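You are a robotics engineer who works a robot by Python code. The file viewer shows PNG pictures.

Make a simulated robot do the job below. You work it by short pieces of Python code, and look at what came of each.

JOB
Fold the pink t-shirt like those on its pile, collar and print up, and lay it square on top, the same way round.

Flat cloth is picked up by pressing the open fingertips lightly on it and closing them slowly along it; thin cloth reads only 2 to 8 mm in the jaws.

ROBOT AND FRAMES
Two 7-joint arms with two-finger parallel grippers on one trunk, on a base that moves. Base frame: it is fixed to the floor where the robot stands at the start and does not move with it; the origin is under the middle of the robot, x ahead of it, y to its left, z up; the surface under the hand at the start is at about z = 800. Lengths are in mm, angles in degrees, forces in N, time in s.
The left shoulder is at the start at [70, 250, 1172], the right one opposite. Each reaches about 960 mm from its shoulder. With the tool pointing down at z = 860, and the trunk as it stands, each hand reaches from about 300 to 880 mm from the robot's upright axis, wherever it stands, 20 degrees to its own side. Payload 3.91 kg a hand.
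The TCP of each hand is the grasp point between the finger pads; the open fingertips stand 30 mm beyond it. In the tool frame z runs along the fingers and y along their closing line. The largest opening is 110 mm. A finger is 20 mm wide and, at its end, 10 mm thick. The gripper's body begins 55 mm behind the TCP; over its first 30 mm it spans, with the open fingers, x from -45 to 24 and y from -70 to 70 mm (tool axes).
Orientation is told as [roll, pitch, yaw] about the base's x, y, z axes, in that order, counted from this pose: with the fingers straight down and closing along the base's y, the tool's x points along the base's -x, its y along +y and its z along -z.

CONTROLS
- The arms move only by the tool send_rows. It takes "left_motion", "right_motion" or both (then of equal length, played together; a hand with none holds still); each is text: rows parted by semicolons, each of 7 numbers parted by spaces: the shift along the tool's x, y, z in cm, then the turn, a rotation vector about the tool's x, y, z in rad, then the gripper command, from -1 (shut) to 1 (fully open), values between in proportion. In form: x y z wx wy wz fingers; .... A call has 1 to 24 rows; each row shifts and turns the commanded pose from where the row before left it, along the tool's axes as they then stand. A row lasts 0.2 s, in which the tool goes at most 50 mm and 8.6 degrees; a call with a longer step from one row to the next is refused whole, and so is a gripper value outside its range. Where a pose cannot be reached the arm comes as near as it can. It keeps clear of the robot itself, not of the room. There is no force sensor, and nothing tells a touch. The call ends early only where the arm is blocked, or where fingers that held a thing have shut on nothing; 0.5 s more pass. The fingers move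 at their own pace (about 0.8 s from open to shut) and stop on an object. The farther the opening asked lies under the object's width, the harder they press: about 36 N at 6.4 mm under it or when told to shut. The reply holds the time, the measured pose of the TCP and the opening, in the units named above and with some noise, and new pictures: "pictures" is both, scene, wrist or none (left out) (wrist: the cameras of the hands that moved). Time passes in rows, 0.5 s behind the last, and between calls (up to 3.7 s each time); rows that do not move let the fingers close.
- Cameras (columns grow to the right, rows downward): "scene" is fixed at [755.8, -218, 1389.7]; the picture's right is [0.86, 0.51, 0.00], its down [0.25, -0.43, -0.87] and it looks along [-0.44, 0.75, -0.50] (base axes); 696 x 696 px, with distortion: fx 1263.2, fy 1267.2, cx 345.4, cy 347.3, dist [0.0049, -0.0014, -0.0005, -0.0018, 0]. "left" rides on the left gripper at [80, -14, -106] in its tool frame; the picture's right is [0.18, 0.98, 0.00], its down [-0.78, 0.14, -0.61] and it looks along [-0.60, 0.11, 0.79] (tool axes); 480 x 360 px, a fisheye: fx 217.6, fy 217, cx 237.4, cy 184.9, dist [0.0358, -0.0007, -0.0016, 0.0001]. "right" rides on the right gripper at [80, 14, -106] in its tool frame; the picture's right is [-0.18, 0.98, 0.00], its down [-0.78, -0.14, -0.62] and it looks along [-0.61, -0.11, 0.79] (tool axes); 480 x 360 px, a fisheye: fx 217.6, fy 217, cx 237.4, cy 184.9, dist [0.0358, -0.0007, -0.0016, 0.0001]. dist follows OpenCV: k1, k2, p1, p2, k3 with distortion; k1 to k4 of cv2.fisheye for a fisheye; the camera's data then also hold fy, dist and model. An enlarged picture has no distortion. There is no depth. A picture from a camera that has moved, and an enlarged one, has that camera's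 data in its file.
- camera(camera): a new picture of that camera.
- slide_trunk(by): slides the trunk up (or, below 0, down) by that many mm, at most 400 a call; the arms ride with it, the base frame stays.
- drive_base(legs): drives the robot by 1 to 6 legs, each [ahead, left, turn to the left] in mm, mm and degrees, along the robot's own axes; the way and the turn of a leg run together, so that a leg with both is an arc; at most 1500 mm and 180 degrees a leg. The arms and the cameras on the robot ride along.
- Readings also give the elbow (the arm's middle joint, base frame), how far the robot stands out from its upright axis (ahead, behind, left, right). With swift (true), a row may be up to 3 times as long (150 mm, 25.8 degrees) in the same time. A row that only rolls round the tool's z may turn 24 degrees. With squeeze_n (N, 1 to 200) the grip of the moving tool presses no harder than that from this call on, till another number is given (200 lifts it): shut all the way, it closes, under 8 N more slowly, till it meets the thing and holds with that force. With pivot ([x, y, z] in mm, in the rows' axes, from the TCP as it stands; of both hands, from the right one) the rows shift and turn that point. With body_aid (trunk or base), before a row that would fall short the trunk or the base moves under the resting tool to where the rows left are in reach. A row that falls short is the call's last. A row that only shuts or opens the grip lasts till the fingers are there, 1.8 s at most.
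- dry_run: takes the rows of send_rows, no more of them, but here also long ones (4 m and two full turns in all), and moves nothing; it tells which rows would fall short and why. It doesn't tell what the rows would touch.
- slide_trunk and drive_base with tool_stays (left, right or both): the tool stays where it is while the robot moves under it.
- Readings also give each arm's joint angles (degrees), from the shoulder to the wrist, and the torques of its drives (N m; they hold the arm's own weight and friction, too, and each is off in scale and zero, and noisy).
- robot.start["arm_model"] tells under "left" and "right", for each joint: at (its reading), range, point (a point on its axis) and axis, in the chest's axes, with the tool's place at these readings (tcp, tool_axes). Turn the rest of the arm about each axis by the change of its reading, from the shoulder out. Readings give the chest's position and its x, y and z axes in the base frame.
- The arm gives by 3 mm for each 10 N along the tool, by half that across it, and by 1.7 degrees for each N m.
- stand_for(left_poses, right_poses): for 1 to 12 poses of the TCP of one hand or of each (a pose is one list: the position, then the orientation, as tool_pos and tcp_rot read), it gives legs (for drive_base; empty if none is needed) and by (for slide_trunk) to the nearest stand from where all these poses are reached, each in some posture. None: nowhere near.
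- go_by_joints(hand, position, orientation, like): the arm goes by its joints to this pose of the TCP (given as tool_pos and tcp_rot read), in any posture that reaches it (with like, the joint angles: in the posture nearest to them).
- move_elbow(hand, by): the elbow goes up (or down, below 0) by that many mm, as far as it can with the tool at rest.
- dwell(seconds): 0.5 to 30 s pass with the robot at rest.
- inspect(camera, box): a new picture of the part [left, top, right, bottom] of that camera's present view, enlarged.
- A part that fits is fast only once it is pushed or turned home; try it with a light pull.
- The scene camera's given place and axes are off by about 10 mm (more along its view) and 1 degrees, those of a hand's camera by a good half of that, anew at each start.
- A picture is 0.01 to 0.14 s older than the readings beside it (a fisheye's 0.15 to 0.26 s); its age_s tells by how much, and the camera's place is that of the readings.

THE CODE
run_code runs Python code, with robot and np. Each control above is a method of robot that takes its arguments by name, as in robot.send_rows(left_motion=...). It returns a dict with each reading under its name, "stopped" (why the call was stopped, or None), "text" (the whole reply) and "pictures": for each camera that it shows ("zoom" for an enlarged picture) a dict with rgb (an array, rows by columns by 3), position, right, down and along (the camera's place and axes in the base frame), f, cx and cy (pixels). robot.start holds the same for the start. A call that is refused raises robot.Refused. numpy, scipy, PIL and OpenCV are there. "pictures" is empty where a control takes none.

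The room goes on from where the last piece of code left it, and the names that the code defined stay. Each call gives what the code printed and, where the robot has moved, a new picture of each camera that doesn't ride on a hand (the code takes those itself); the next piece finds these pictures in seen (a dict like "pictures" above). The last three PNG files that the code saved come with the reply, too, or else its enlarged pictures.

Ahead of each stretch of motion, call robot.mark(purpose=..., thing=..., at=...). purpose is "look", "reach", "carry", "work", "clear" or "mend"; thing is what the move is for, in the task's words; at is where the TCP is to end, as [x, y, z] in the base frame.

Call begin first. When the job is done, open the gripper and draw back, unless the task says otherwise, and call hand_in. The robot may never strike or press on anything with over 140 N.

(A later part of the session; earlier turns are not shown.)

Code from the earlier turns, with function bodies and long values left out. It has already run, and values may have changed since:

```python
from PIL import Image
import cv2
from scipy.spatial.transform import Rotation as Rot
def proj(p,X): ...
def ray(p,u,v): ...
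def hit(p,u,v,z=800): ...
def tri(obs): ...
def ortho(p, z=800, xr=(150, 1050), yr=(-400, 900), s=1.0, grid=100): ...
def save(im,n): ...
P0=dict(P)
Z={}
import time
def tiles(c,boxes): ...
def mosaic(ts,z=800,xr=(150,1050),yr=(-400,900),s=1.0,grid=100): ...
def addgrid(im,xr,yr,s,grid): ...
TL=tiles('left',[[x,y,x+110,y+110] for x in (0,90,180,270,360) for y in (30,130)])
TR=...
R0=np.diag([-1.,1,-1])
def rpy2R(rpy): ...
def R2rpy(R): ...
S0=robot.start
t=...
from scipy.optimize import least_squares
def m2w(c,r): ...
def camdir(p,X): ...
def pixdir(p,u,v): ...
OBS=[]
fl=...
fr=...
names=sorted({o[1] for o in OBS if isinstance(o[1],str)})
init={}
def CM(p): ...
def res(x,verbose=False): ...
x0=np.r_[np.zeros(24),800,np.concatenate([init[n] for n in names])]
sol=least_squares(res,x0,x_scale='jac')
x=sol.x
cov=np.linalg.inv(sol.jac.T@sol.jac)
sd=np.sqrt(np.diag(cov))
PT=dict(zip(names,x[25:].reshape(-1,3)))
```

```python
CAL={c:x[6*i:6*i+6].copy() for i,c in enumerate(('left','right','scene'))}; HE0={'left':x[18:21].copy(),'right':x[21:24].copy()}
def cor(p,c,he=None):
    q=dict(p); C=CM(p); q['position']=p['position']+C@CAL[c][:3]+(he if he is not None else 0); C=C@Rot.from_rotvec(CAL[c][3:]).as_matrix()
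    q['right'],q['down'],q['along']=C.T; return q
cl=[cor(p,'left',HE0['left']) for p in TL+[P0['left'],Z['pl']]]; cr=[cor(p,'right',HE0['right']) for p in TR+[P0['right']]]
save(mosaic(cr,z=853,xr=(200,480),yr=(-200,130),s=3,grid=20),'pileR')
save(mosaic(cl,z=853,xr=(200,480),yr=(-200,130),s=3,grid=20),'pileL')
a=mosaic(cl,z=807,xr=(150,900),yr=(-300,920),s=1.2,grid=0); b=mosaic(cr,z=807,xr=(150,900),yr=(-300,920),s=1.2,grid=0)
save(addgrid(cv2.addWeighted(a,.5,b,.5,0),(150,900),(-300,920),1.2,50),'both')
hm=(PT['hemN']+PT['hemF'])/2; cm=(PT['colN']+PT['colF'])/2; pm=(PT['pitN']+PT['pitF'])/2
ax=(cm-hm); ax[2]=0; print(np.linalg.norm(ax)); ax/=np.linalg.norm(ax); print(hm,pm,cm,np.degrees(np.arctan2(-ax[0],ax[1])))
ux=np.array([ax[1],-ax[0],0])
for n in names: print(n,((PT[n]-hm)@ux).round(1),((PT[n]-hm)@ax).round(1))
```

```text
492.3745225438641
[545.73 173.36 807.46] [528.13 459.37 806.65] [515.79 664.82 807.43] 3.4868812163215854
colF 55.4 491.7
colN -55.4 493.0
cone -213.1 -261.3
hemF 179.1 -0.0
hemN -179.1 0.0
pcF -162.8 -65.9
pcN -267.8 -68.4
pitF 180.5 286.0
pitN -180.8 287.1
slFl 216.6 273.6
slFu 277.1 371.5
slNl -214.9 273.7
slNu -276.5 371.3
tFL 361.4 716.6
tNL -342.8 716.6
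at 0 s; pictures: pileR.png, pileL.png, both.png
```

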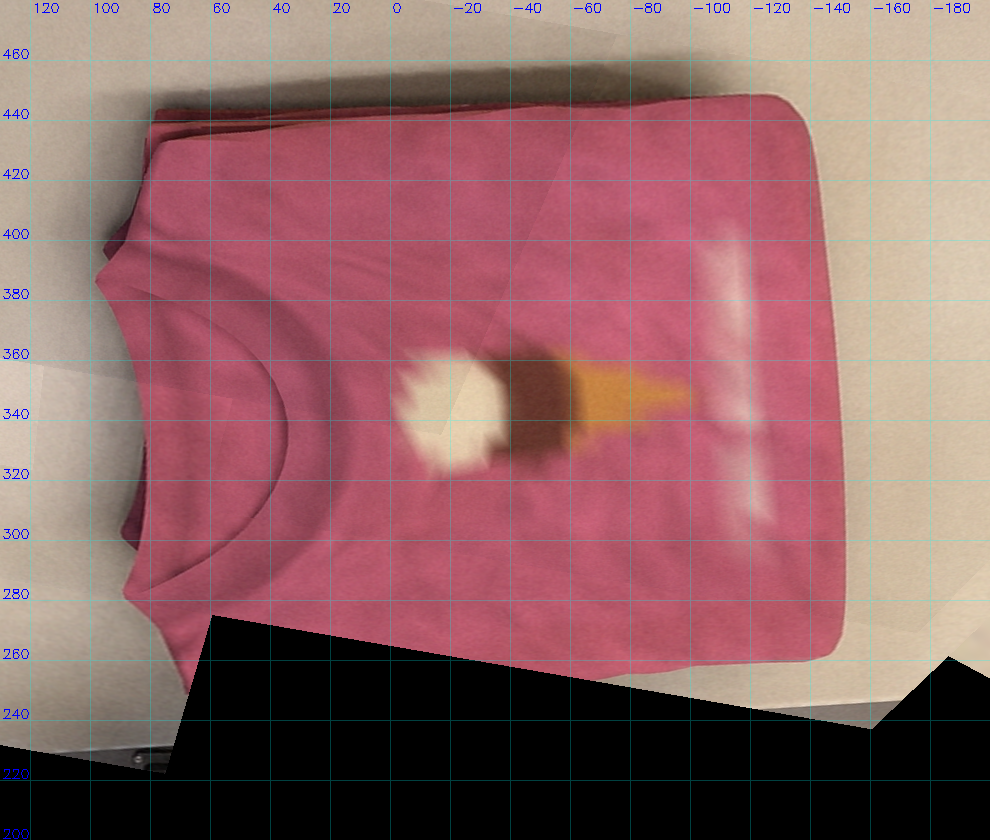

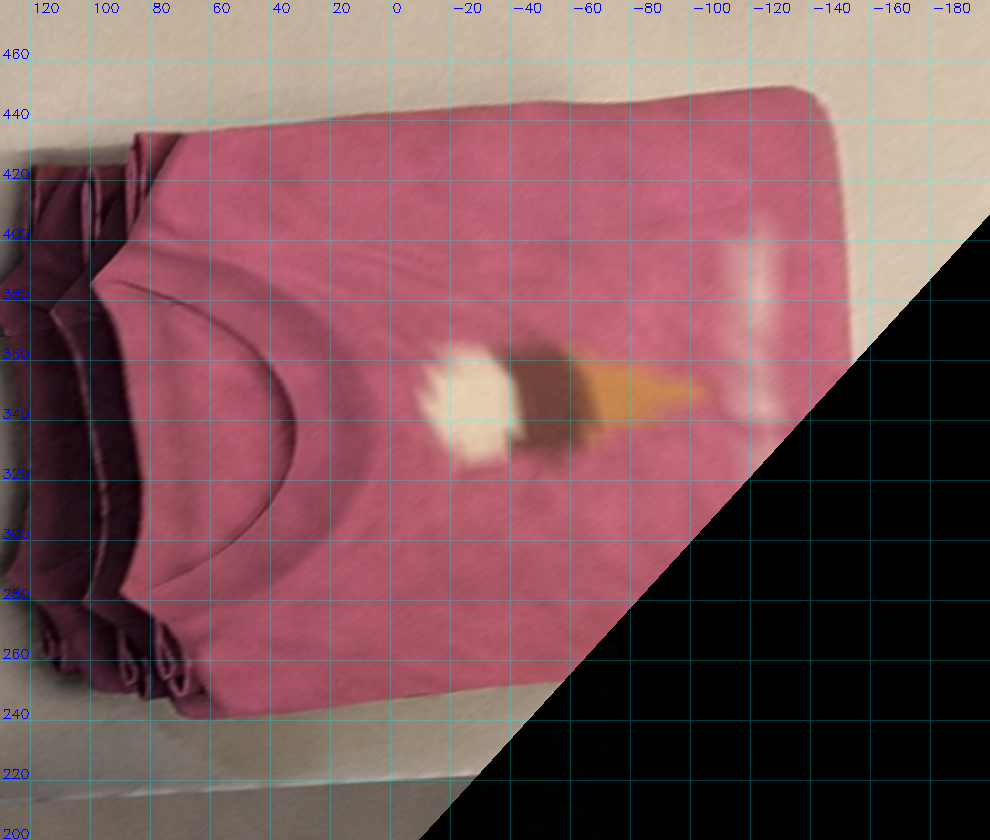

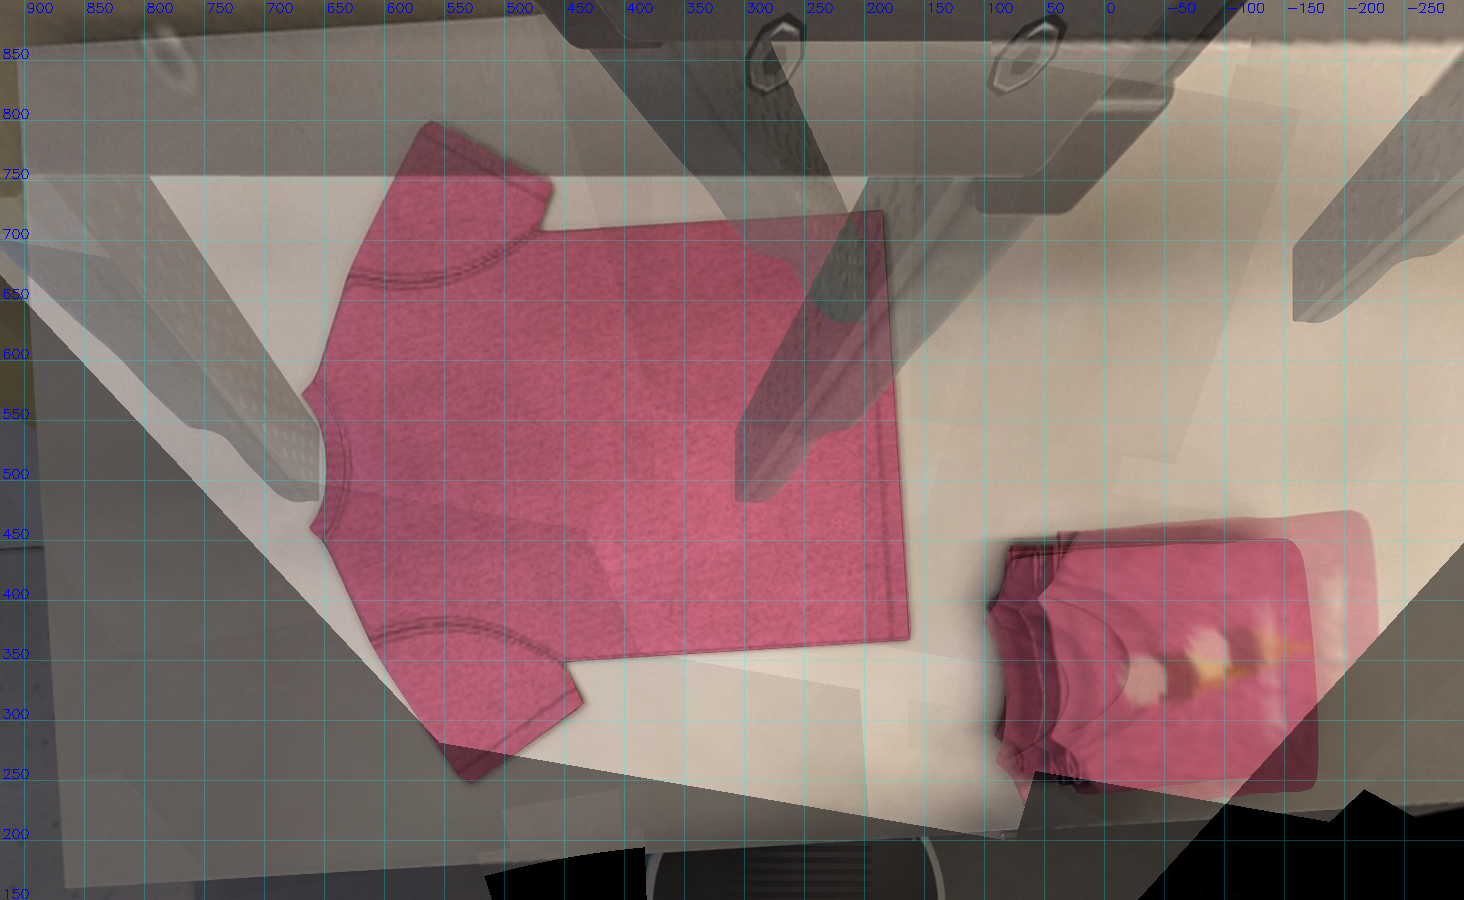

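```python
AM=robot.start['arm_model']
O=np.array([hm[0],hm[1],0.]); U=ux.copy(); V=ax.copy(); ZZ=np.array([0,0,1.]); YAW0=np.degrees(np.arctan2(U[1],U[0])); ZT=804.3
def W(u,v,z=0): return O+U*u+V*v+ZZ*z
def UV(X): X=np.asarray(X); return np.array([(X-O)@U,(X-O)@V,X[2]])
def ori(yaw,tilt=0,roll=0):
    # tilt>0: fingers lean away from the camera side (about closing axis); roll about tool x
    return Rot.from_euler('z',yaw,degrees=True).as_matrix()@Rot.from_euler('y',-tilt,degrees=True).as_matrix()@Rot.from_euler('x',roll,degrees=True).as_matrix()@R0
def fk(h,q):
    m=AM[h]; R=np.eye(3); t=np.zeros(3); pts=[];axs=[]
    for i in range(7):
        a=np.array(m['axis'][i]);a/=np.linalg.norm(a); p=np.array(m['point'][i])
        pts.append(R@p+t); axs.append(R@a)
        Ri=Rot.from_rotvec(a*np.radians(q[i]-m['at'][i])).as_matrix()
        t=t+R@(p-Ri@p); R=R@Ri
    return R@np.array(m['tcp'])+t, R@np.array(m['tool_axes']).T, np.array(pts), np.array(axs)
def ik(h,pos,R,chest,q0,heading=0,wq=0.02):
    Rb=Rot.from_euler('z',heading,degrees=True).as_matrix()
    p=Rb.T@(pos-chest); R=Rb.T@R; lo,hi=np.array(AM[h]['range']).T; mid=(lo+hi)/2
    def f(q):
        t,Rq,_,_=fk(h,q)
        return np.r_[t-p,Rot.from_matrix(Rq@R.T).as_rotvec()*300,wq*(q-q0),1.5*((q-mid)/(hi-mid))**6]
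    s=least_squares(f,np.clip(q0,lo+.1,hi-.1),bounds=(lo,hi))
    return s.x,np.linalg.norm(s.fun[:6]),np.minimum(s.x-lo,hi-s.x).min()
def P_(pos,R): return [float(v) for v in list(pos)+list(R2rpy(R))]
def tcp_from_tip(tip,R): return tip-R[:,2]*30
key={'left':[(W(250,350,ZT),ori(YAW0-32)),(W(96,350,ZT+125),ori(YAW0,15)),(W(-45,350,ZT+15),ori(YAW0+32,35)),(W(-250,350,ZT),ori(YAW0+32)),(W(-96,350,ZT+125),ori(YAW0,-20)),(W(45,350,ZT+15),ori(YAW0-32,-40))],
'right':[(W(168,28,ZT),ori(YAW0)),(W(96,48,ZT+58),ori(YAW0,15)),(W(35,48,ZT+15),ori(YAW0,35)),(W(-168,28,ZT),ori(YAW0)),(W(-96,48,ZT+58),ori(YAW0,-20)),(W(-35,48,ZT+15),ori(YAW0,-40))]}
print(robot.stand_for(left_poses=[P_(tcp_from_tip(*k),k[1]) for k in key['left']],right_poses=[P_(tcp_from_tip(*k),k[1]) for k in key['right']])['text'])
for chest in ([0,300,1171],[20,300,1171],[20,230,1171],[20,370,1171]):
    print(chest)
    for h in key:
        q=np.array(AM[h]['at'])
        for tip,R in key[h]:
            q,e,mg=ik(h,tcp_from_tip(tip,R),R,np.array(chest,float),q); print(' ',h,q.round(0),round(e,1),round(mg))
for n,c,b in [('z1','scene',[265,440,365,540]),('z2','right',[275,130,325,180])]:
    Z[n]=robot.inspect(camera=c,box=b)['pictures']['zoom']; save(Z[n]['rgb'],n)
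save(robot.inspect(camera='left',box=[60,0,420,60])['pictures']['zoom']['rgb'],'z3')
```

```text
legs: [[225.0, 75.0, 0.0]]
by: 100.0
[0, 300, 1171]
  left [-66. 147.  36.  85. 118. -44.   5.] 136.4 0
  left [-60. 144.  44. 106.  93. -52.  67.] 0.0 3
  left [-66. 147.  35. 133.  49. -68. 145.] 50.6 0
  left [-66. 147.  25. 144.  59. -43. 147.] 23.4 0
  left [-60. 139.  45. 117. 121. -69.  58.] 0.0 6
  left [-66. 147.  39.  97. 122. -77.  15.] 134.0 0
  right [  82.   15.  -99.   62.  -92.   76. -136.] 0.0 36
  right [  86.   26.  -99.   94. -109.   74. -111.] 0.0 41
  right [  80.   30. -106.  114. -144.   74.  -86.] 0.0 20
  right [  78.   36. -104.  129. -111.   80.  -88.] 0.0 15
  right [  83.   30.  -97.  106.  -80.   88. -108.] 0.0 27
  right [  80.   19. -103.   75.  -63.   97. -128.] 0.0 18
[20, 300, 1171]
  left [-66. 147.  35.  86. 118. -44.   6.] 123.4 0
  left [-59. 142.  43. 109.  91. -52.  69.] 0.0 5
  left [-66. 147.  34. 135.  48. -69. 147.] 51.3 0
  left [-66. 147.  24. 144.  60. -42. 146.] 39.2 0
  left [-58. 138.  45. 120. 121. -68.  60.] 0.0 8
  left [-66. 147.  39.  99. 122. -77.  16.] 124.3 0
  right [  82.   18.  -99.   67.  -93.   76. -133.] 0.0 39
  right [  86.   27.  -99.   98. -110.   75. -108.] 0.0 40
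  right [  80.   31. -107.  117. -145.   76.  -84.] 0.0 19
  right [  78.   36. -105.  131. -113.   80.  -85.] 0.0 13
  right [  82.   30.  -97.  109.  -80.   88. -105.] 0.0 27
  right [  80.   20. -102.   79.  -64.   96. -126.] 0.0 19
[20, 230, 1171]
  left [-66. 147.  30.  81. 124. -44.  -3.] 100.4 0
  left [-53. 138.  34. 109.  94. -47.  60.] 0.0 9
  left [-66. 147.  25. 135.  41. -68. 151.] 10.6 0
  left [-64. 134.  16. 144.  54. -44. 135.] 32.2 0
  left [-53. 130.  37. 120. 119. -71.  52.] 0.0 13
  left [-66. 147.  33.  94. 121. -78.  10.] 93.2 0
  right [  81.    9.  -99.   61.  -92.   77. -130.] 0.0 32
  right [  86.   18. -100.   93. -109.   75. -104.] 0.0 40
  right [  82.   19. -109.  111. -141.   77.  -78.] 0.0 23
  right [  79.   24. -105.  126. -110.   80.  -78.] 0.0 18
  right [  82.   20.  -96.  104.  -80.   87. -101.] 0.0 28
  right [  78.   12. -101.   73.  -63.   96. -123.] 0.0 19
[20, 370, 1171]
  left [-66. 147.  40.  91. 113. -44.  13.] 153.2 0
  left [-66. 147.  54. 108.  88. -59.  77.] 1.9 0
  left [-66. 147.  41. 136.  53. -69. 145.] 96.2 0
  left [-66. 147.  34. 144.  70. -44. 142.] 69.5 0
  left [-64. 145.  53. 118. 121. -68.  69.] 0.0 2
  left [-66. 147.  43. 102. 122. -75.  22.] 160.8 0
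  right [  82.   25.  -99.   71.  -93.   76. -137.] 0.0 35
  right [  85.   36.  -98.  102. -110.   74. -114.] 0.0 41
  right [  76.   42. -104.  121. -147.   73.  -91.] 0.0 17
  right [  76.   49. -104.  135. -114.   80.  -94.] 0.0 9
  right [  82.   40.  -97.  113.  -81.   89. -111.] 0.0 26
  right [  81.   28. -104.   83.  -65.   97. -130.] 0.0 18
at 0 s; pictures: scene, z1.png, z2.png, z3.png
```

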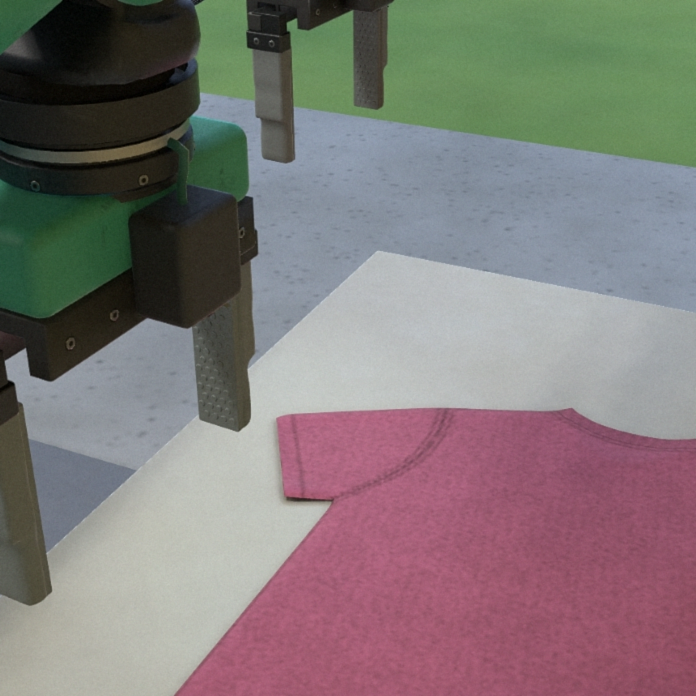

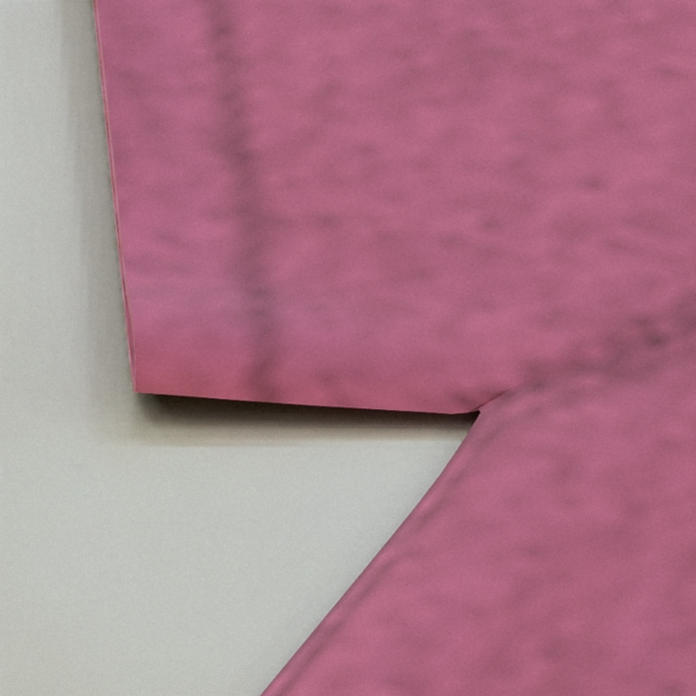

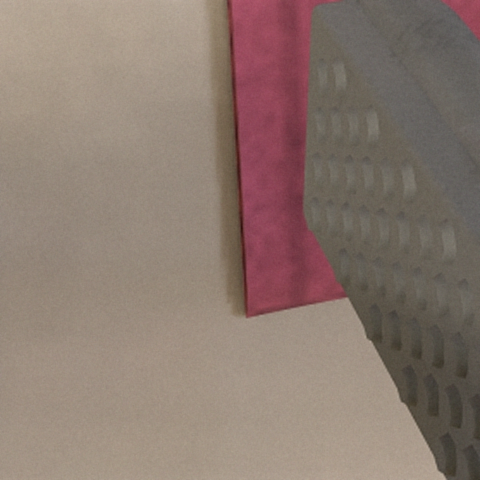

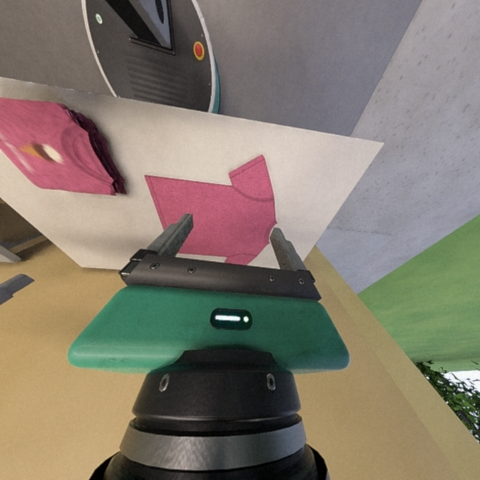

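```python
seeds={'left':[np.array([80,20,-99,80,88,-76,40.]),np.array([80,20,99,80,88,-76,40.])],'right':[np.array(AM['right']['at'])]}
for chest in ([0,250,1171],[10,300,1171],[10,300,1250],[10,200,1171]):
    print(chest)
    for h in ['left']:
        for q in seeds[h][:1]:
            for tip,R in key[h]:
                q,e,mg=ik(h,tcp_from_tip(tip,R),R,np.array(chest,float),q); pts=fk(h,q)[2]; print(' ',h,q.round(0),round(e,1),round(mg),(pts[3]+chest).round(0))
# gripper body extent from own camera
p=cor(P0['left'],'left'); R=rpy2R(S0['left_tcp_rot']); t=np.array(S0['left_tool_pos'])
for uv in [(36,318),(385,340),(57,238),(368,278),(62,258),(370,286)]:
    d=R.T@ray(p,*uv); o=R.T@(p['position']-t); print(uv,[(o+d*(xx-o[0])/d[0]).round(0) for xx in (18,24,30)])
p=cor(P0['scene'],'scene'); R=rpy2R(S0['right_tcp_rot']); t=np.array(S0['right_tool_pos'])
for uv in [(247,125),(247,195),(257,255),(238,195),(238,300),(170,330),(170,220)]:
    d=R.T@ray(p,*uv); o=R.T@(p['position']-t); print(uv,[(o+d*(xx-o[0])/d[0]).round(0) for xx in (-18,-24,-45)])
```

```text
[0, 250, 1171]
  left [ 80.  25. -96.  46.  91. -77.  -7.] 0.0 38 [ 431.  651. 1109.]
  left [ 86.  53. -90. 105.  75. -79.  57.] 0.0 36 [ 322.  806. 1158.]
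  left [  69.   52. -100.  131.   32.  -96.  119.] 0.0 13 [ 309.  802. 1078.]
  left [  80.   66. -118.  144.   59.  -73.  119.] 19.3 0 [ 243.  855. 1134.]
  left [  94.   58. -101.  117.  106.  -92.   61.] 0.0 23 [ 297.  825. 1187.]
  left [  88.   27. -117.   70.  107. -102.   12.] 0.0 13 [ 431.  662. 1152.]
[10, 300, 1171]
  left [ 81.  23. -97.  51.  90. -77.  -1.] 0.0 38 [ 446.  688. 1110.]
  left [ 87.  48. -91. 107.  74. -81.  64.] 0.0 34 [ 358.  833. 1159.]
  left [  73.   43. -105.  130.   36. -100.  127.] 0.0 14 [ 367.  808. 1082.]
  left [  82.   52. -121.  144.   59.  -74.  133.] 23.7 0 [ 332.  853. 1128.]
  left [  94.   52. -100.  118.  107.  -89.   69.] 0.0 26 [ 339.  850. 1187.]
  left [  88.   23. -116.   71.  109. -102.   17.] 0.0 13 [ 451.  687. 1149.]
[10, 300, 1250]
  left [ 74.  19. -97.  42.  89. -71.  -5.] 0.0 40 [ 446.  661. 1145.]
  left [ 77.  47. -90. 105.  66. -77.  64.] 0.0 38 [ 355.  828. 1187.]
  left [ 57.  43. -99. 123.  23. -97. 122.] 0.0 18 [ 335.  805. 1084.]
  left [ 48.  57. -98. 140.  42. -82. 124.] 0.0 4 [ 252.  871. 1092.]
  left [ 71.  51. -85. 116.  93. -94.  68.] 0.0 21 [ 329.  847. 1166.]
  left [  76.   21. -108.   63.   99. -102.   15.] 0.0 13 [ 443.  676. 1153.]
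[10, 200, 1171]
  left [ 80.  30. -96.  49.  91. -76. -10.] 0.0 39 [ 426.  633. 1111.]
  left [ 86.  59. -90. 106.  76. -78.  52.] 0.0 37 [ 297.  782. 1159.]
  left [ 66.  61. -97. 133.  30. -91. 114.] 0.0 11 [ 266.  790. 1085.]
  left [  80.   78. -118.  144.   59.  -71.  107.] 20.3 0 [ 171.  836. 1147.]
  left [  96.   65. -103.  117.  105.  -93.   55.] 0.0 22 [ 266.  800. 1189.]
  left [  89.   32. -118.   73.  105. -102.    9.] 0.0 13 [ 423.  648. 1156.]
(36, 318) [array([ 18., -54., -97.]), array([ 24., -50., -98.]), array([ 30., -45., -98.])]
(385, 340) [array([ 18.,  55., -96.]), array([ 24.,  49., -97.]), array([ 30.,  43., -98.])]
(57, 238) [array([ 18., -61., -68.]), array([ 24., -56., -71.]), array([ 30., -51., -75.])]
(368, 278) [array([ 18.,  57., -71.]), array([ 24.,  51., -74.]), array([ 30.,  45., -77.])]
(62, 258) [array([ 18., -55., -75.]), array([ 24., -50., -78.]), array([ 30., -46., -80.])]
(370, 286) [array([ 18.,  56., -74.]), array([ 24.,  50., -77.]), array([ 30.,  44., -80.])]
(247, 125) [array([ -18.,   62., -100.]), array([ -24.,   54., -104.]), array([ -45.,   23., -117.])]
(247, 195) [array([-18.,  60., -75.]), array([-24.,  52., -79.]), array([-45.,  21., -94.])]
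(257, 255) [array([-18.,  65., -49.]), array([-24.,  56., -54.]), array([-45.,  25., -71.])]
(238, 195) [array([-18.,  55., -77.]), array([-24.,  46., -81.]), array([-45.,  16., -96.])]
(238, 300) [array([-18.,  52., -36.]), array([-24.,  43., -42.]), array([-45.,  13., -60.])]
(170, 330) [array([-18.,  11., -43.]), array([-24.,   3., -48.]), array([-45., -23., -66.])]
(170, 220) [array([-18.,  15., -82.]), array([-24.,   8., -86.]), array([ -45.,  -19., -101.])]
at 0 s; pictures: none, as the robot has not moved
```

```python
key['left'][0]=(W(250,350,ZT),ori(YAW0-32,0)); key['left'][3]=(W(-250,350,ZT),ori(YAW0+32,0))
for cx in (-40,-20,0):
  for cy in (250,330,400,450):
    for cz in (1171,):
        out=[]
        for h,i in (('left',0),('left',3),('right',0),('right',3)):
            tip,R=key[h][i]; q,e,mg=ik(h,tcp_from_tip(tip,R),R,np.array([cx,cy,cz],float),seeds[h][0]); out.append((round(e),round(mg),round(q[3])))
        print(cx,cy,cz,out)
```

```text
-40 250 1171 [(0, 21, 23), (0, 2, 142), (0, 26, 42), (0, 25, 119)]
-40 330 1171 [(0, 21, 23), (0, 3, 141), (0, 27, 51), (0, 20, 124)]
-40 400 1171 [(0, 11, 13), (0, 7, 137), (0, 23, 54), (0, 17, 127)]
-40 450 1171 [(6, 4, 6), (0, 11, 133), (0, 19, 55), (0, 17, 127)]
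-20 250 1171 [(0, 35, 37), (5, 0, 144), (0, 30, 50), (0, 22, 122)]
-20 330 1171 [(0, 35, 37), (0, 1, 143), (0, 31, 58), (0, 17, 127)]
-20 400 1171 [(0, 30, 33), (0, 5, 139), (0, 27, 61), (0, 14, 130)]
-20 450 1171 [(0, 23, 26), (0, 9, 135), (0, 23, 62), (0, 14, 130)]
0 250 1171 [(0, 38, 46), (19, 0, 144), (0, 32, 57), (0, 19, 125)]
0 330 1171 [(0, 38, 46), (11, 0, 144), (0, 34, 64), (0, 14, 130)]
0 400 1171 [(0, 35, 43), (0, 2, 142), (0, 30, 67), (0, 11, 133)]
0 450 1171 [(0, 29, 39), (0, 7, 137), (0, 26, 68), (0, 11, 133)]
at 0 s; pictures: none, as the robot has not moved
```

```python
LOG=[]
def show(r,keys=('clock','stopped','left_tool_pos','left_tcp_rot','left_gripper_width','left_joint angles','left_joint torques','right_tool_pos','right_tcp_rot','right_gripper_width','right_joint angles','right_joint torques','robot x, y, heading','chest position')):
    global LAST
    LAST=r; LOG.append({k:v for k,v in r.items() if k!='pictures'})
    for k in keys:
        if k in r: print(k,r[k])
robot.mark(purpose='reach',thing='pink t-shirt',at=[320,900,1129])
r=robot.drive_base(legs=[[-25,431,0]]); show(r); print(r['text'][:300])
P1={c:robot.camera(camera=c)['pictures'][c] for c in ('left','right')}
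for c in P1: save(ortho(cor(P1[c],c),z=807,xr=(150,900),yr=(-200,920),s=1.2,grid=50),'o_'+c)
```

```text
clock 3.1
stopped None
left_tool_pos [303.3, 910.6, 1128.7]
left_tcp_rot [-0.5, -0.2, 0.8]
left_gripper_width 110.2
left_joint angles [-49.6, 84.2, 79.9, 128.1, 106.7, -115.2, 36.4]
left_joint torques [3.09, 8.32, 6.68, -3.6, 0.28, 0.01, 0.09]
right_tool_pos [467.0, 499.8, 1138.2]
right_tcp_rot [-0.4, 0.5, 0.9]
right_gripper_width 110.2
right_joint angles [104.8, 11.2, -83.4, 95.8, -74.1, 98.0, -93.5]
right_joint torques [24.94, 2.4, 9.36, -2.56, 0.02, 0.05, 0.14]
robot x, y, heading [-25.1, 437.4, 0.8]
chest position [-24.9, 438.5, 1171.3]
clock: 3.1
left_tool_pos: [303.3, 910.6, 1128.7]
left_tcp_rot: [-0.5, -0.2, 0.8]
left_gripper_width: 110.2
left_joint angles: [-49.6, 84.2, 79.9, 128.1, 106.7, -115.2, 36.4]
left_joint torques: [3.09, 8.32, 6.68, -3.6, 0.28, 0.01, 0.09]
left_elbow: [19.0, 1085.9, 1155.0]
right_tool_pos: [467.0, 499.
at 3 s; pictures: scene, o_left.png, o_right.png
```

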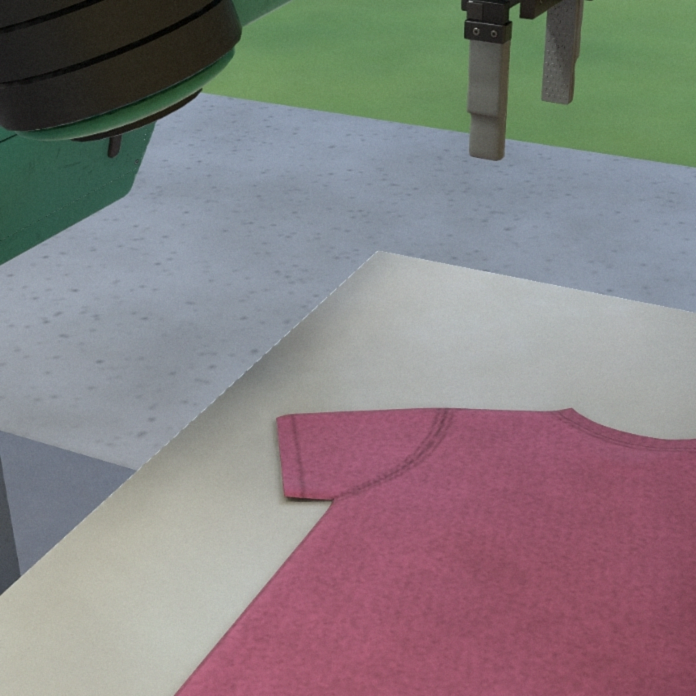

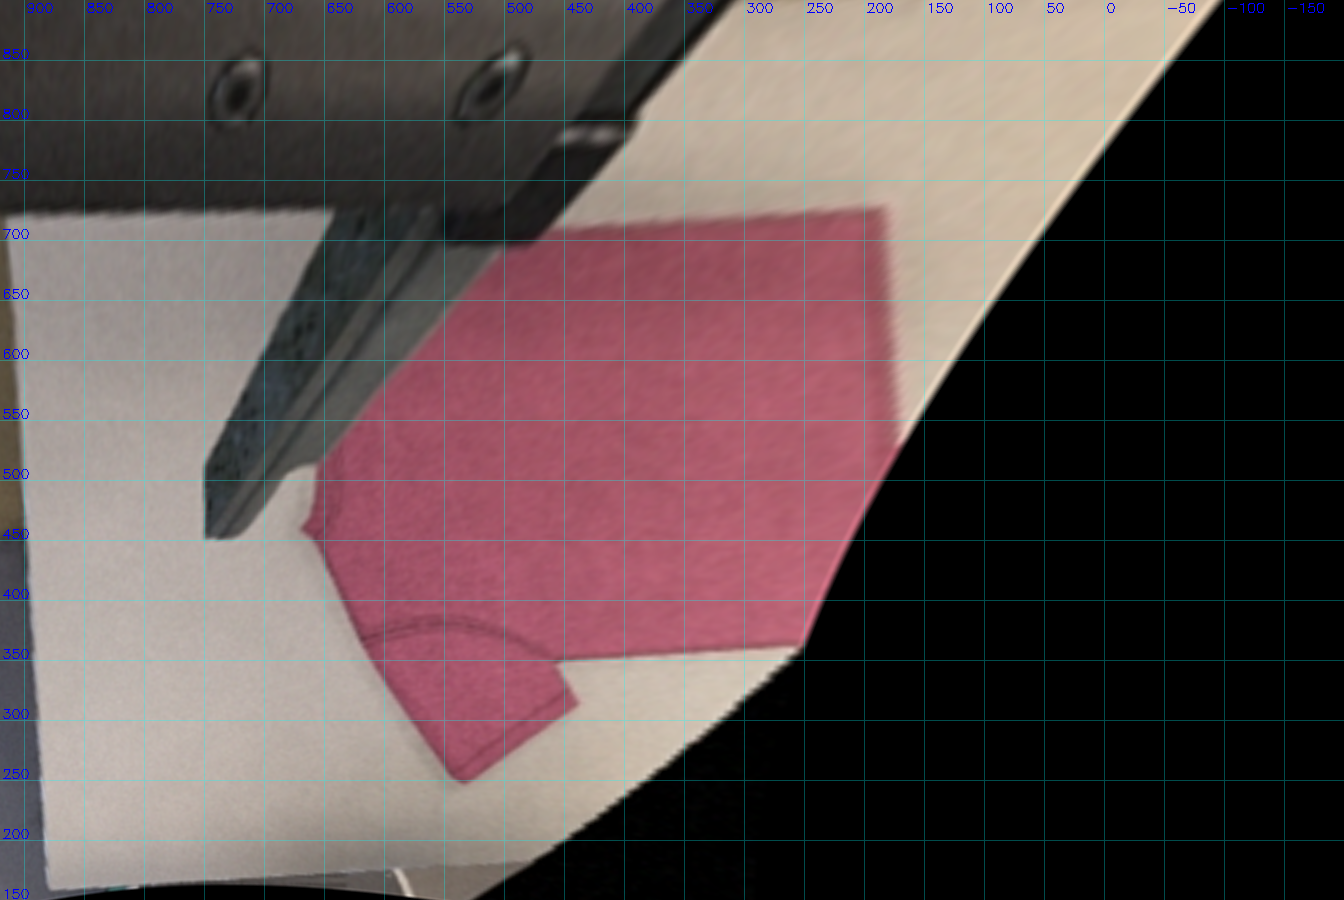

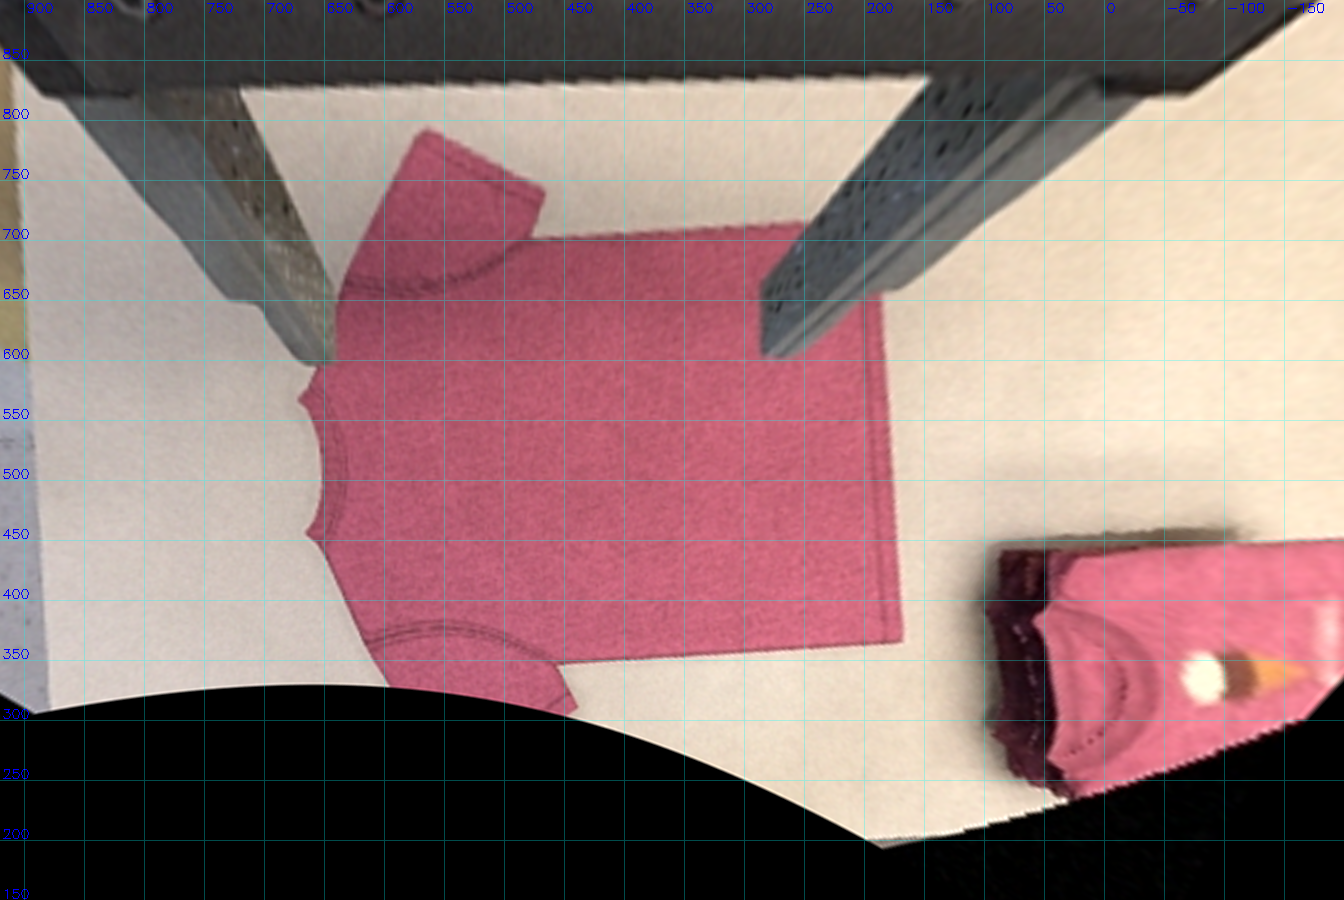

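```python
CMD={}
def sync(r=None,hs=('left','right')):
    r=r or LAST
    for h in hs: CMD[h]=[np.array(r[h+'_tool_pos'],float),rpy2R(r[h+'_tcp_rot']),CMD[h][2] if h in CMD else 110.]
def g2c(w): return float(np.clip(w/55-1,-1,1))
def mkrows(h,path,start=None):
    p,R,_=start or CMD[h]; rows=[]
    for q,S,w in path:
        d=R.T@(q-p)/10; rv=Rot.from_matrix(R.T@S).as_rotvec()
        rows.append(' '.join('%.4f'%v for v in d)+' '+' '.join('%.5f'%v for v in rv)+' %.4f'%g2c(w)); p,R=q,S
    return '; '.join(rows)
def steps(h,path):
    p,R,_=CMD[h]; a=b=0
    for q,S,w in path:
        a=max(a,np.linalg.norm(q-p)); b=max(b,np.degrees(Rot.from_matrix(R.T@S).magnitude())); p,R=q,S
    return round(a,1),round(b,1)
def slerp(A,B,s): return A@Rot.from_rotvec(Rot.from_matrix(A.T@B).as_rotvec()*s).as_matrix()
def ease(s,k=0.7): return (1-k)*s+k*(0.5-0.5*np.cos(np.pi*s))
def bez(pts,s):
    pts=[np.array(p,float) for p in pts]
    while len(pts)>1: pts=[a*(1-s)+b*s for a,b in zip(pts[:-1],pts[1:])]
    return pts[0]
def seg(a,b,n,via=(),k=0.7):
    return [(bez([a[0],*via,b[0]],ease(i/n,k)),slerp(a[1],b[1],ease(i/n,k)),a[2]+(b[2]-a[2])*i/n) for i in range(1,n+1)]
def TP(tip,R,w): return (tip-R[:,2]*30,R,w)
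def dry(**paths):
    r=robot.dry_run(**{h+'_motion':mkrows(h,p) for h,p in paths.items()}); print('DRY',{h:steps(h,p) for h,p in paths.items()},r['text']); return r
def go(pictures='none',quiet=False,extra={},**paths):
    r=robot.send_rows(**{h+'_motion':mkrows(h,p) for h,p in paths.items()},pictures=pictures,**extra)
    for h,p in paths.items(): CMD[h]=list(p[-1])
    show(r,('clock','stopped'))
    if r['stopped'] or 'short' in r['text']: print(r['text'])
    for h in paths:
        e=np.array(r[h+'_tool_pos'])-CMD[h][0]; er=np.degrees(Rot.from_matrix(rpy2R(r[h+'_tcp_rot'])@CMD[h][1].T).as_rotvec())
        print(h,'pos',r[h+'_tool_pos'],'err',e.round(1),er.round(1),'w',r[h+'_gripper_width'],'\n   q',r[h+'_joint angles'],'tau',r[h+'_joint torques'])
    return r
sync()
RL=ori(YAW0-32); RR=ori(YAW0)
hovL=TP(W(250,350,ZT+55),RL,42); hovR=TP(W(168,28,ZT+55),RR,42)
pl=seg(CMD['left'],hovL,21,via=[hovL[0]+ZZ*150]); pr=seg(CMD['right'],hovR,21,via=[hovR[0]+ZZ*150])
dry(left=pl,right=pr)
dry(left=pl)
```

```text
DRY {'left': (np.float64(53.4), np.float64(2.0)), 'right': (np.float64(35.2), np.float64(0.2))} left hand would fall short: row 10, 11, 12, 13, 14, 15, 16, 17, 18, 19, 20, 21 (row 10: joint 1, 2 at its end (1 is at the shoulder); short by 17.0 mm and 1.0 degrees; another posture of the arm reaches the last pose; with body_aid the robot looks for a place from which the rows are in reach)
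DRY {'left': (np.float64(53.4), np.float64(2.0))} left hand would fall short: row 10, 11, 12, 13, 14, 15, 16, 17, 18, 19, 20, 21 (row 10: joint 1, 2 at its end (1 is at the shoulder); short by 17.0 mm and 1.0 degrees; another posture of the arm reaches the last pose; with body_aid the robot looks for a place from which the rows are in reach)
at 3 s; pictures: scene
```

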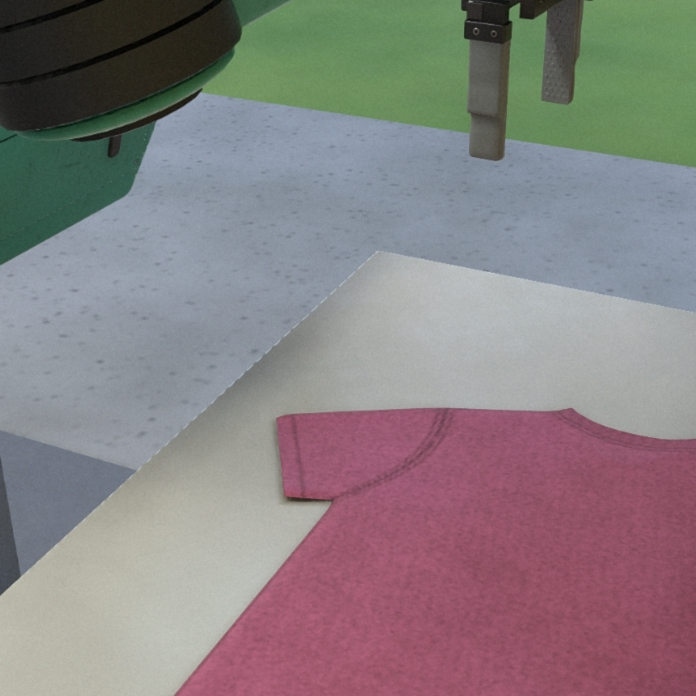

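```python
hovR=TP(W(168,28,ZT+45),RR,42)
pr=seg(CMD['right'],hovR,16,via=[hovR[0]+ZZ*150]); print(steps('right',pr))
robot.mark(purpose='reach',thing='far hem corner of the pink t-shirt',at=[float(v) for v in hovR[0]])
r=go(right=pr)
hovL=TP(W(250,350,ZT+85),RL,110)
q,e,mg=ik('left',hovL[0],RL,np.array(LAST['chest position']),seeds['left'][0],heading=0.8); print(q,e,mg)
robot.mark(purpose='reach',thing='far sleeve of the pink t-shirt',at=[float(v) for v in hovL[0]])
r=robot.go_by_joints(hand='left',position=[float(v) for v in hovL[0]],orientation=[float(v) for v in R2rpy(RL)],like=[float(v) for v in q]); show(r)
print(hovL[0],R2rpy(RL))
P2={c:robot.camera(camera=c)['pictures'][c] for c in ('left','right')}
for c in P2: Image.fromarray(P2[c]['rgb']).resize((960,720),Image.LANCZOS).save(c+'.png')
```

```text
(np.float64(46.7), np.float64(0.2))
clock 7.4
stopped None
right pos [710.8, 209.7, 881.0] err [-0.9 -1.8  1.7] [-0.   0.3  0.1] w 42.1 
   q [83.1, 30.1, -93.0, 65.2, -92.6, 81.7, -147.3] tau [29.08, 1.4, 8.15, 0.52, 0.03, 0.12, 0.13]
[ 86.2    2.82 -94.78  31.19  92.46 -84.26  -0.93] 0.028051308454726826 25.82493360325879
clock 14.5
stopped None
left_tool_pos [774.0, 538.0, 919.2]
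left_tcp_rot [0.1, 0.0, -28.5]
left_gripper_width 110.2
left_joint angles [85.1, 4.4, -88.7, 34.8, 86.3, -86.3, 1.0]
left_joint torques [22.5, -0.91, 5.47, -0.34, 0.2, -0.11, 0.06]
right_tool_pos [711.4, 208.4, 879.9]
right_tcp_rot [0.1, 0.3, 3.7]
right_gripper_width 42.1
right_joint angles [83.2, 30.3, -93.0, 65.7, -92.7, 81.7, -147.2]
right_joint torques [28.74, 0.6, 8.55, -0.18, 0.02, 0.19, 0.29]
robot x, y, heading [-25.0, 437.3, 0.8]
chest position [-21.9, 434.8, 1171.1]
[773.98 537.92 919.3 ] [  0.     0.   -28.51]
at 14 s; pictures: scene, left.png, right.png
```

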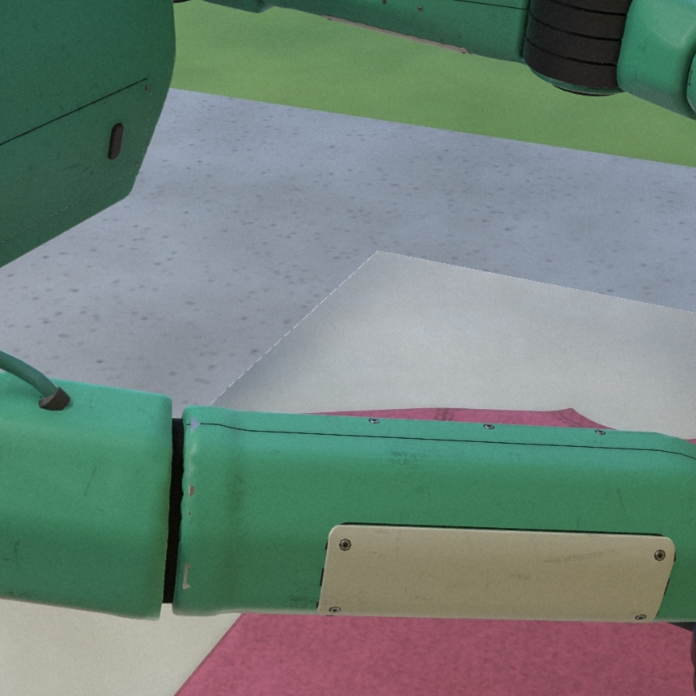

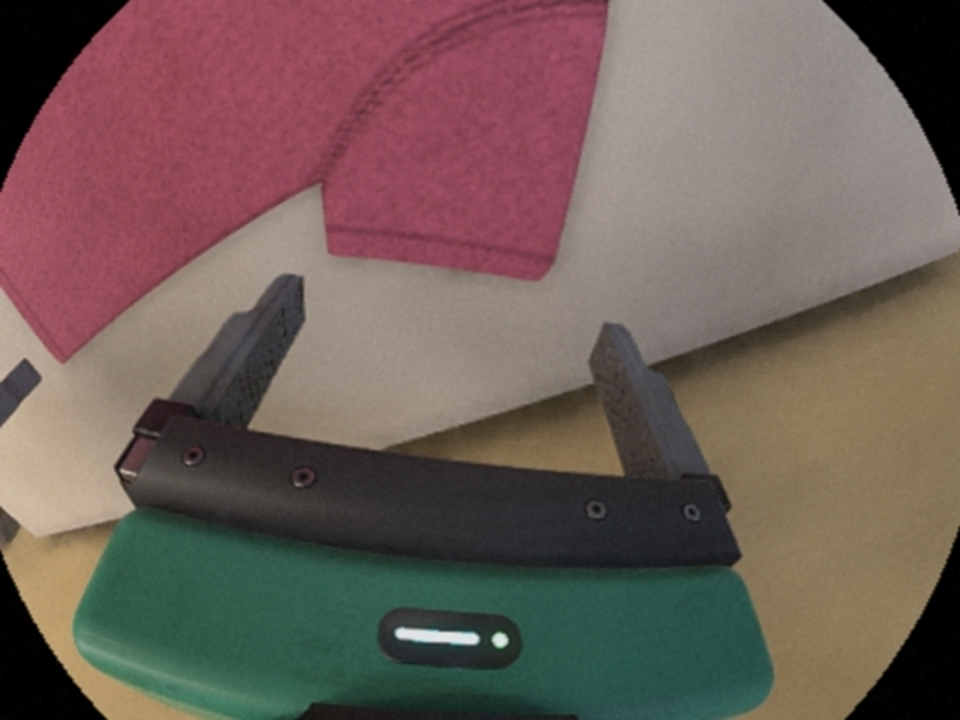

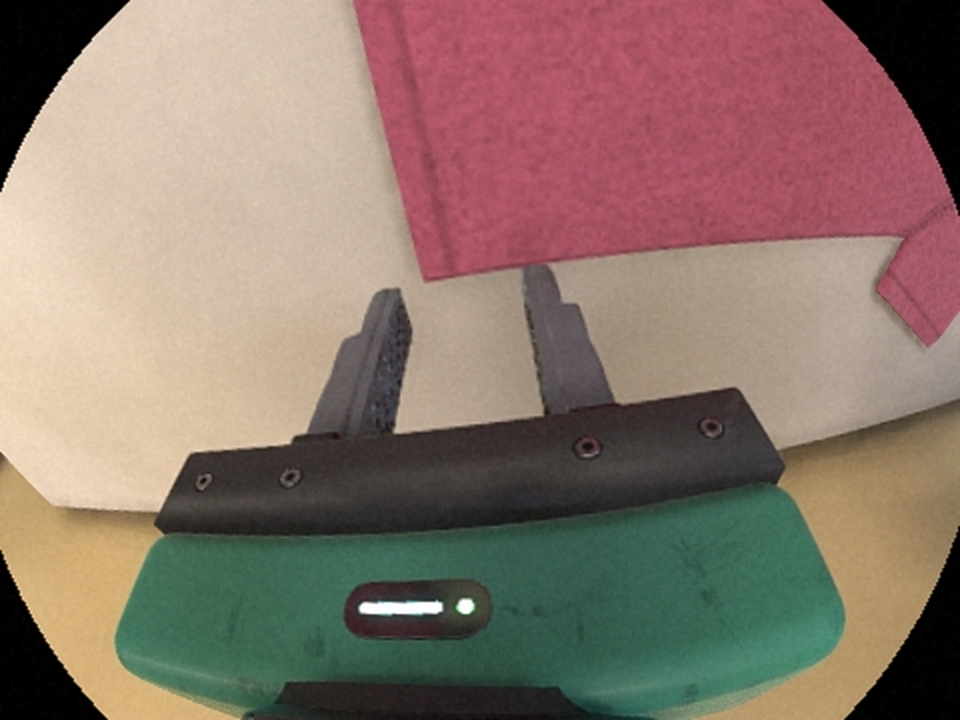

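```python
def zoomat(c,p,X,half=25):
    u,v=proj(cor(p,c),X); w,h=(696,696) if c=='scene' else (480,360)
    u=np.clip(u,half,w-half); v=np.clip(v,half,h-half)
    return robot.inspect(camera=c,box=[int(u-half),int(v-half),int(u+half),int(v+half)])['pictures']['zoom']
def sheet(items,hw=20,s=6,ncol=4):
    ims=[]
    for lab,p,X in items:
        im=ortho(p,z=X[2],xr=(X[0]-hw,X[0]+hw),yr=(X[1]-hw,X[1]+hw),s=s,grid=0)[:2*hw*s,:2*hw*s].copy()
        cv2.drawMarker(im,(hw*s,hw*s),(0,255,255),cv2.MARKER_CROSS,14,1); cv2.putText(im,lab,(2,14),0,0.5,(0,0,255),1); ims.append(im)
    while len(ims)%ncol: ims.append(np.zeros_like(ims[0]))
    return np.vstack([np.hstack(ims[i:i+ncol]) for i in range(0,len(ims),ncol)])
items=[];ZI=[]
for c,ns in (('left',['hemF','pitF','slFl','slFu']),('right',['hemF','pitF','slFl','slFu'])):
    for n in ns:
        z=zoomat(c,P2[c],PT[n],30); items.append((c+n,cor(z,c),PT[n])); ZI.append((c,n,z))
for c,PP,ns in (('left',P1,['slNl','slNu','colN','pitN']),('right',P1,['hemN','slFl','colN','colF'])):
    for n in ns: items.append(('1'+c+n,cor(PP[c],c),PT[n])); ZI.append((c,n,PP[c]))
save(sheet(items),'sheet')
for c in P2: print(P2[c]['position'],P2[c]['along'],[z['position'] for cc,n,z in ZI[:8] if cc==c][0])
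```

```text
[ 697.1  563.8 1025. ] [ 0.58 -0.19 -0.79] [ 697.1  563.8 1025. ]
[630.1 217.7 986.2] [ 0.61 -0.07 -0.79] [630.1 217.7 986.2]
at 14 s; pictures: sheet.png
```

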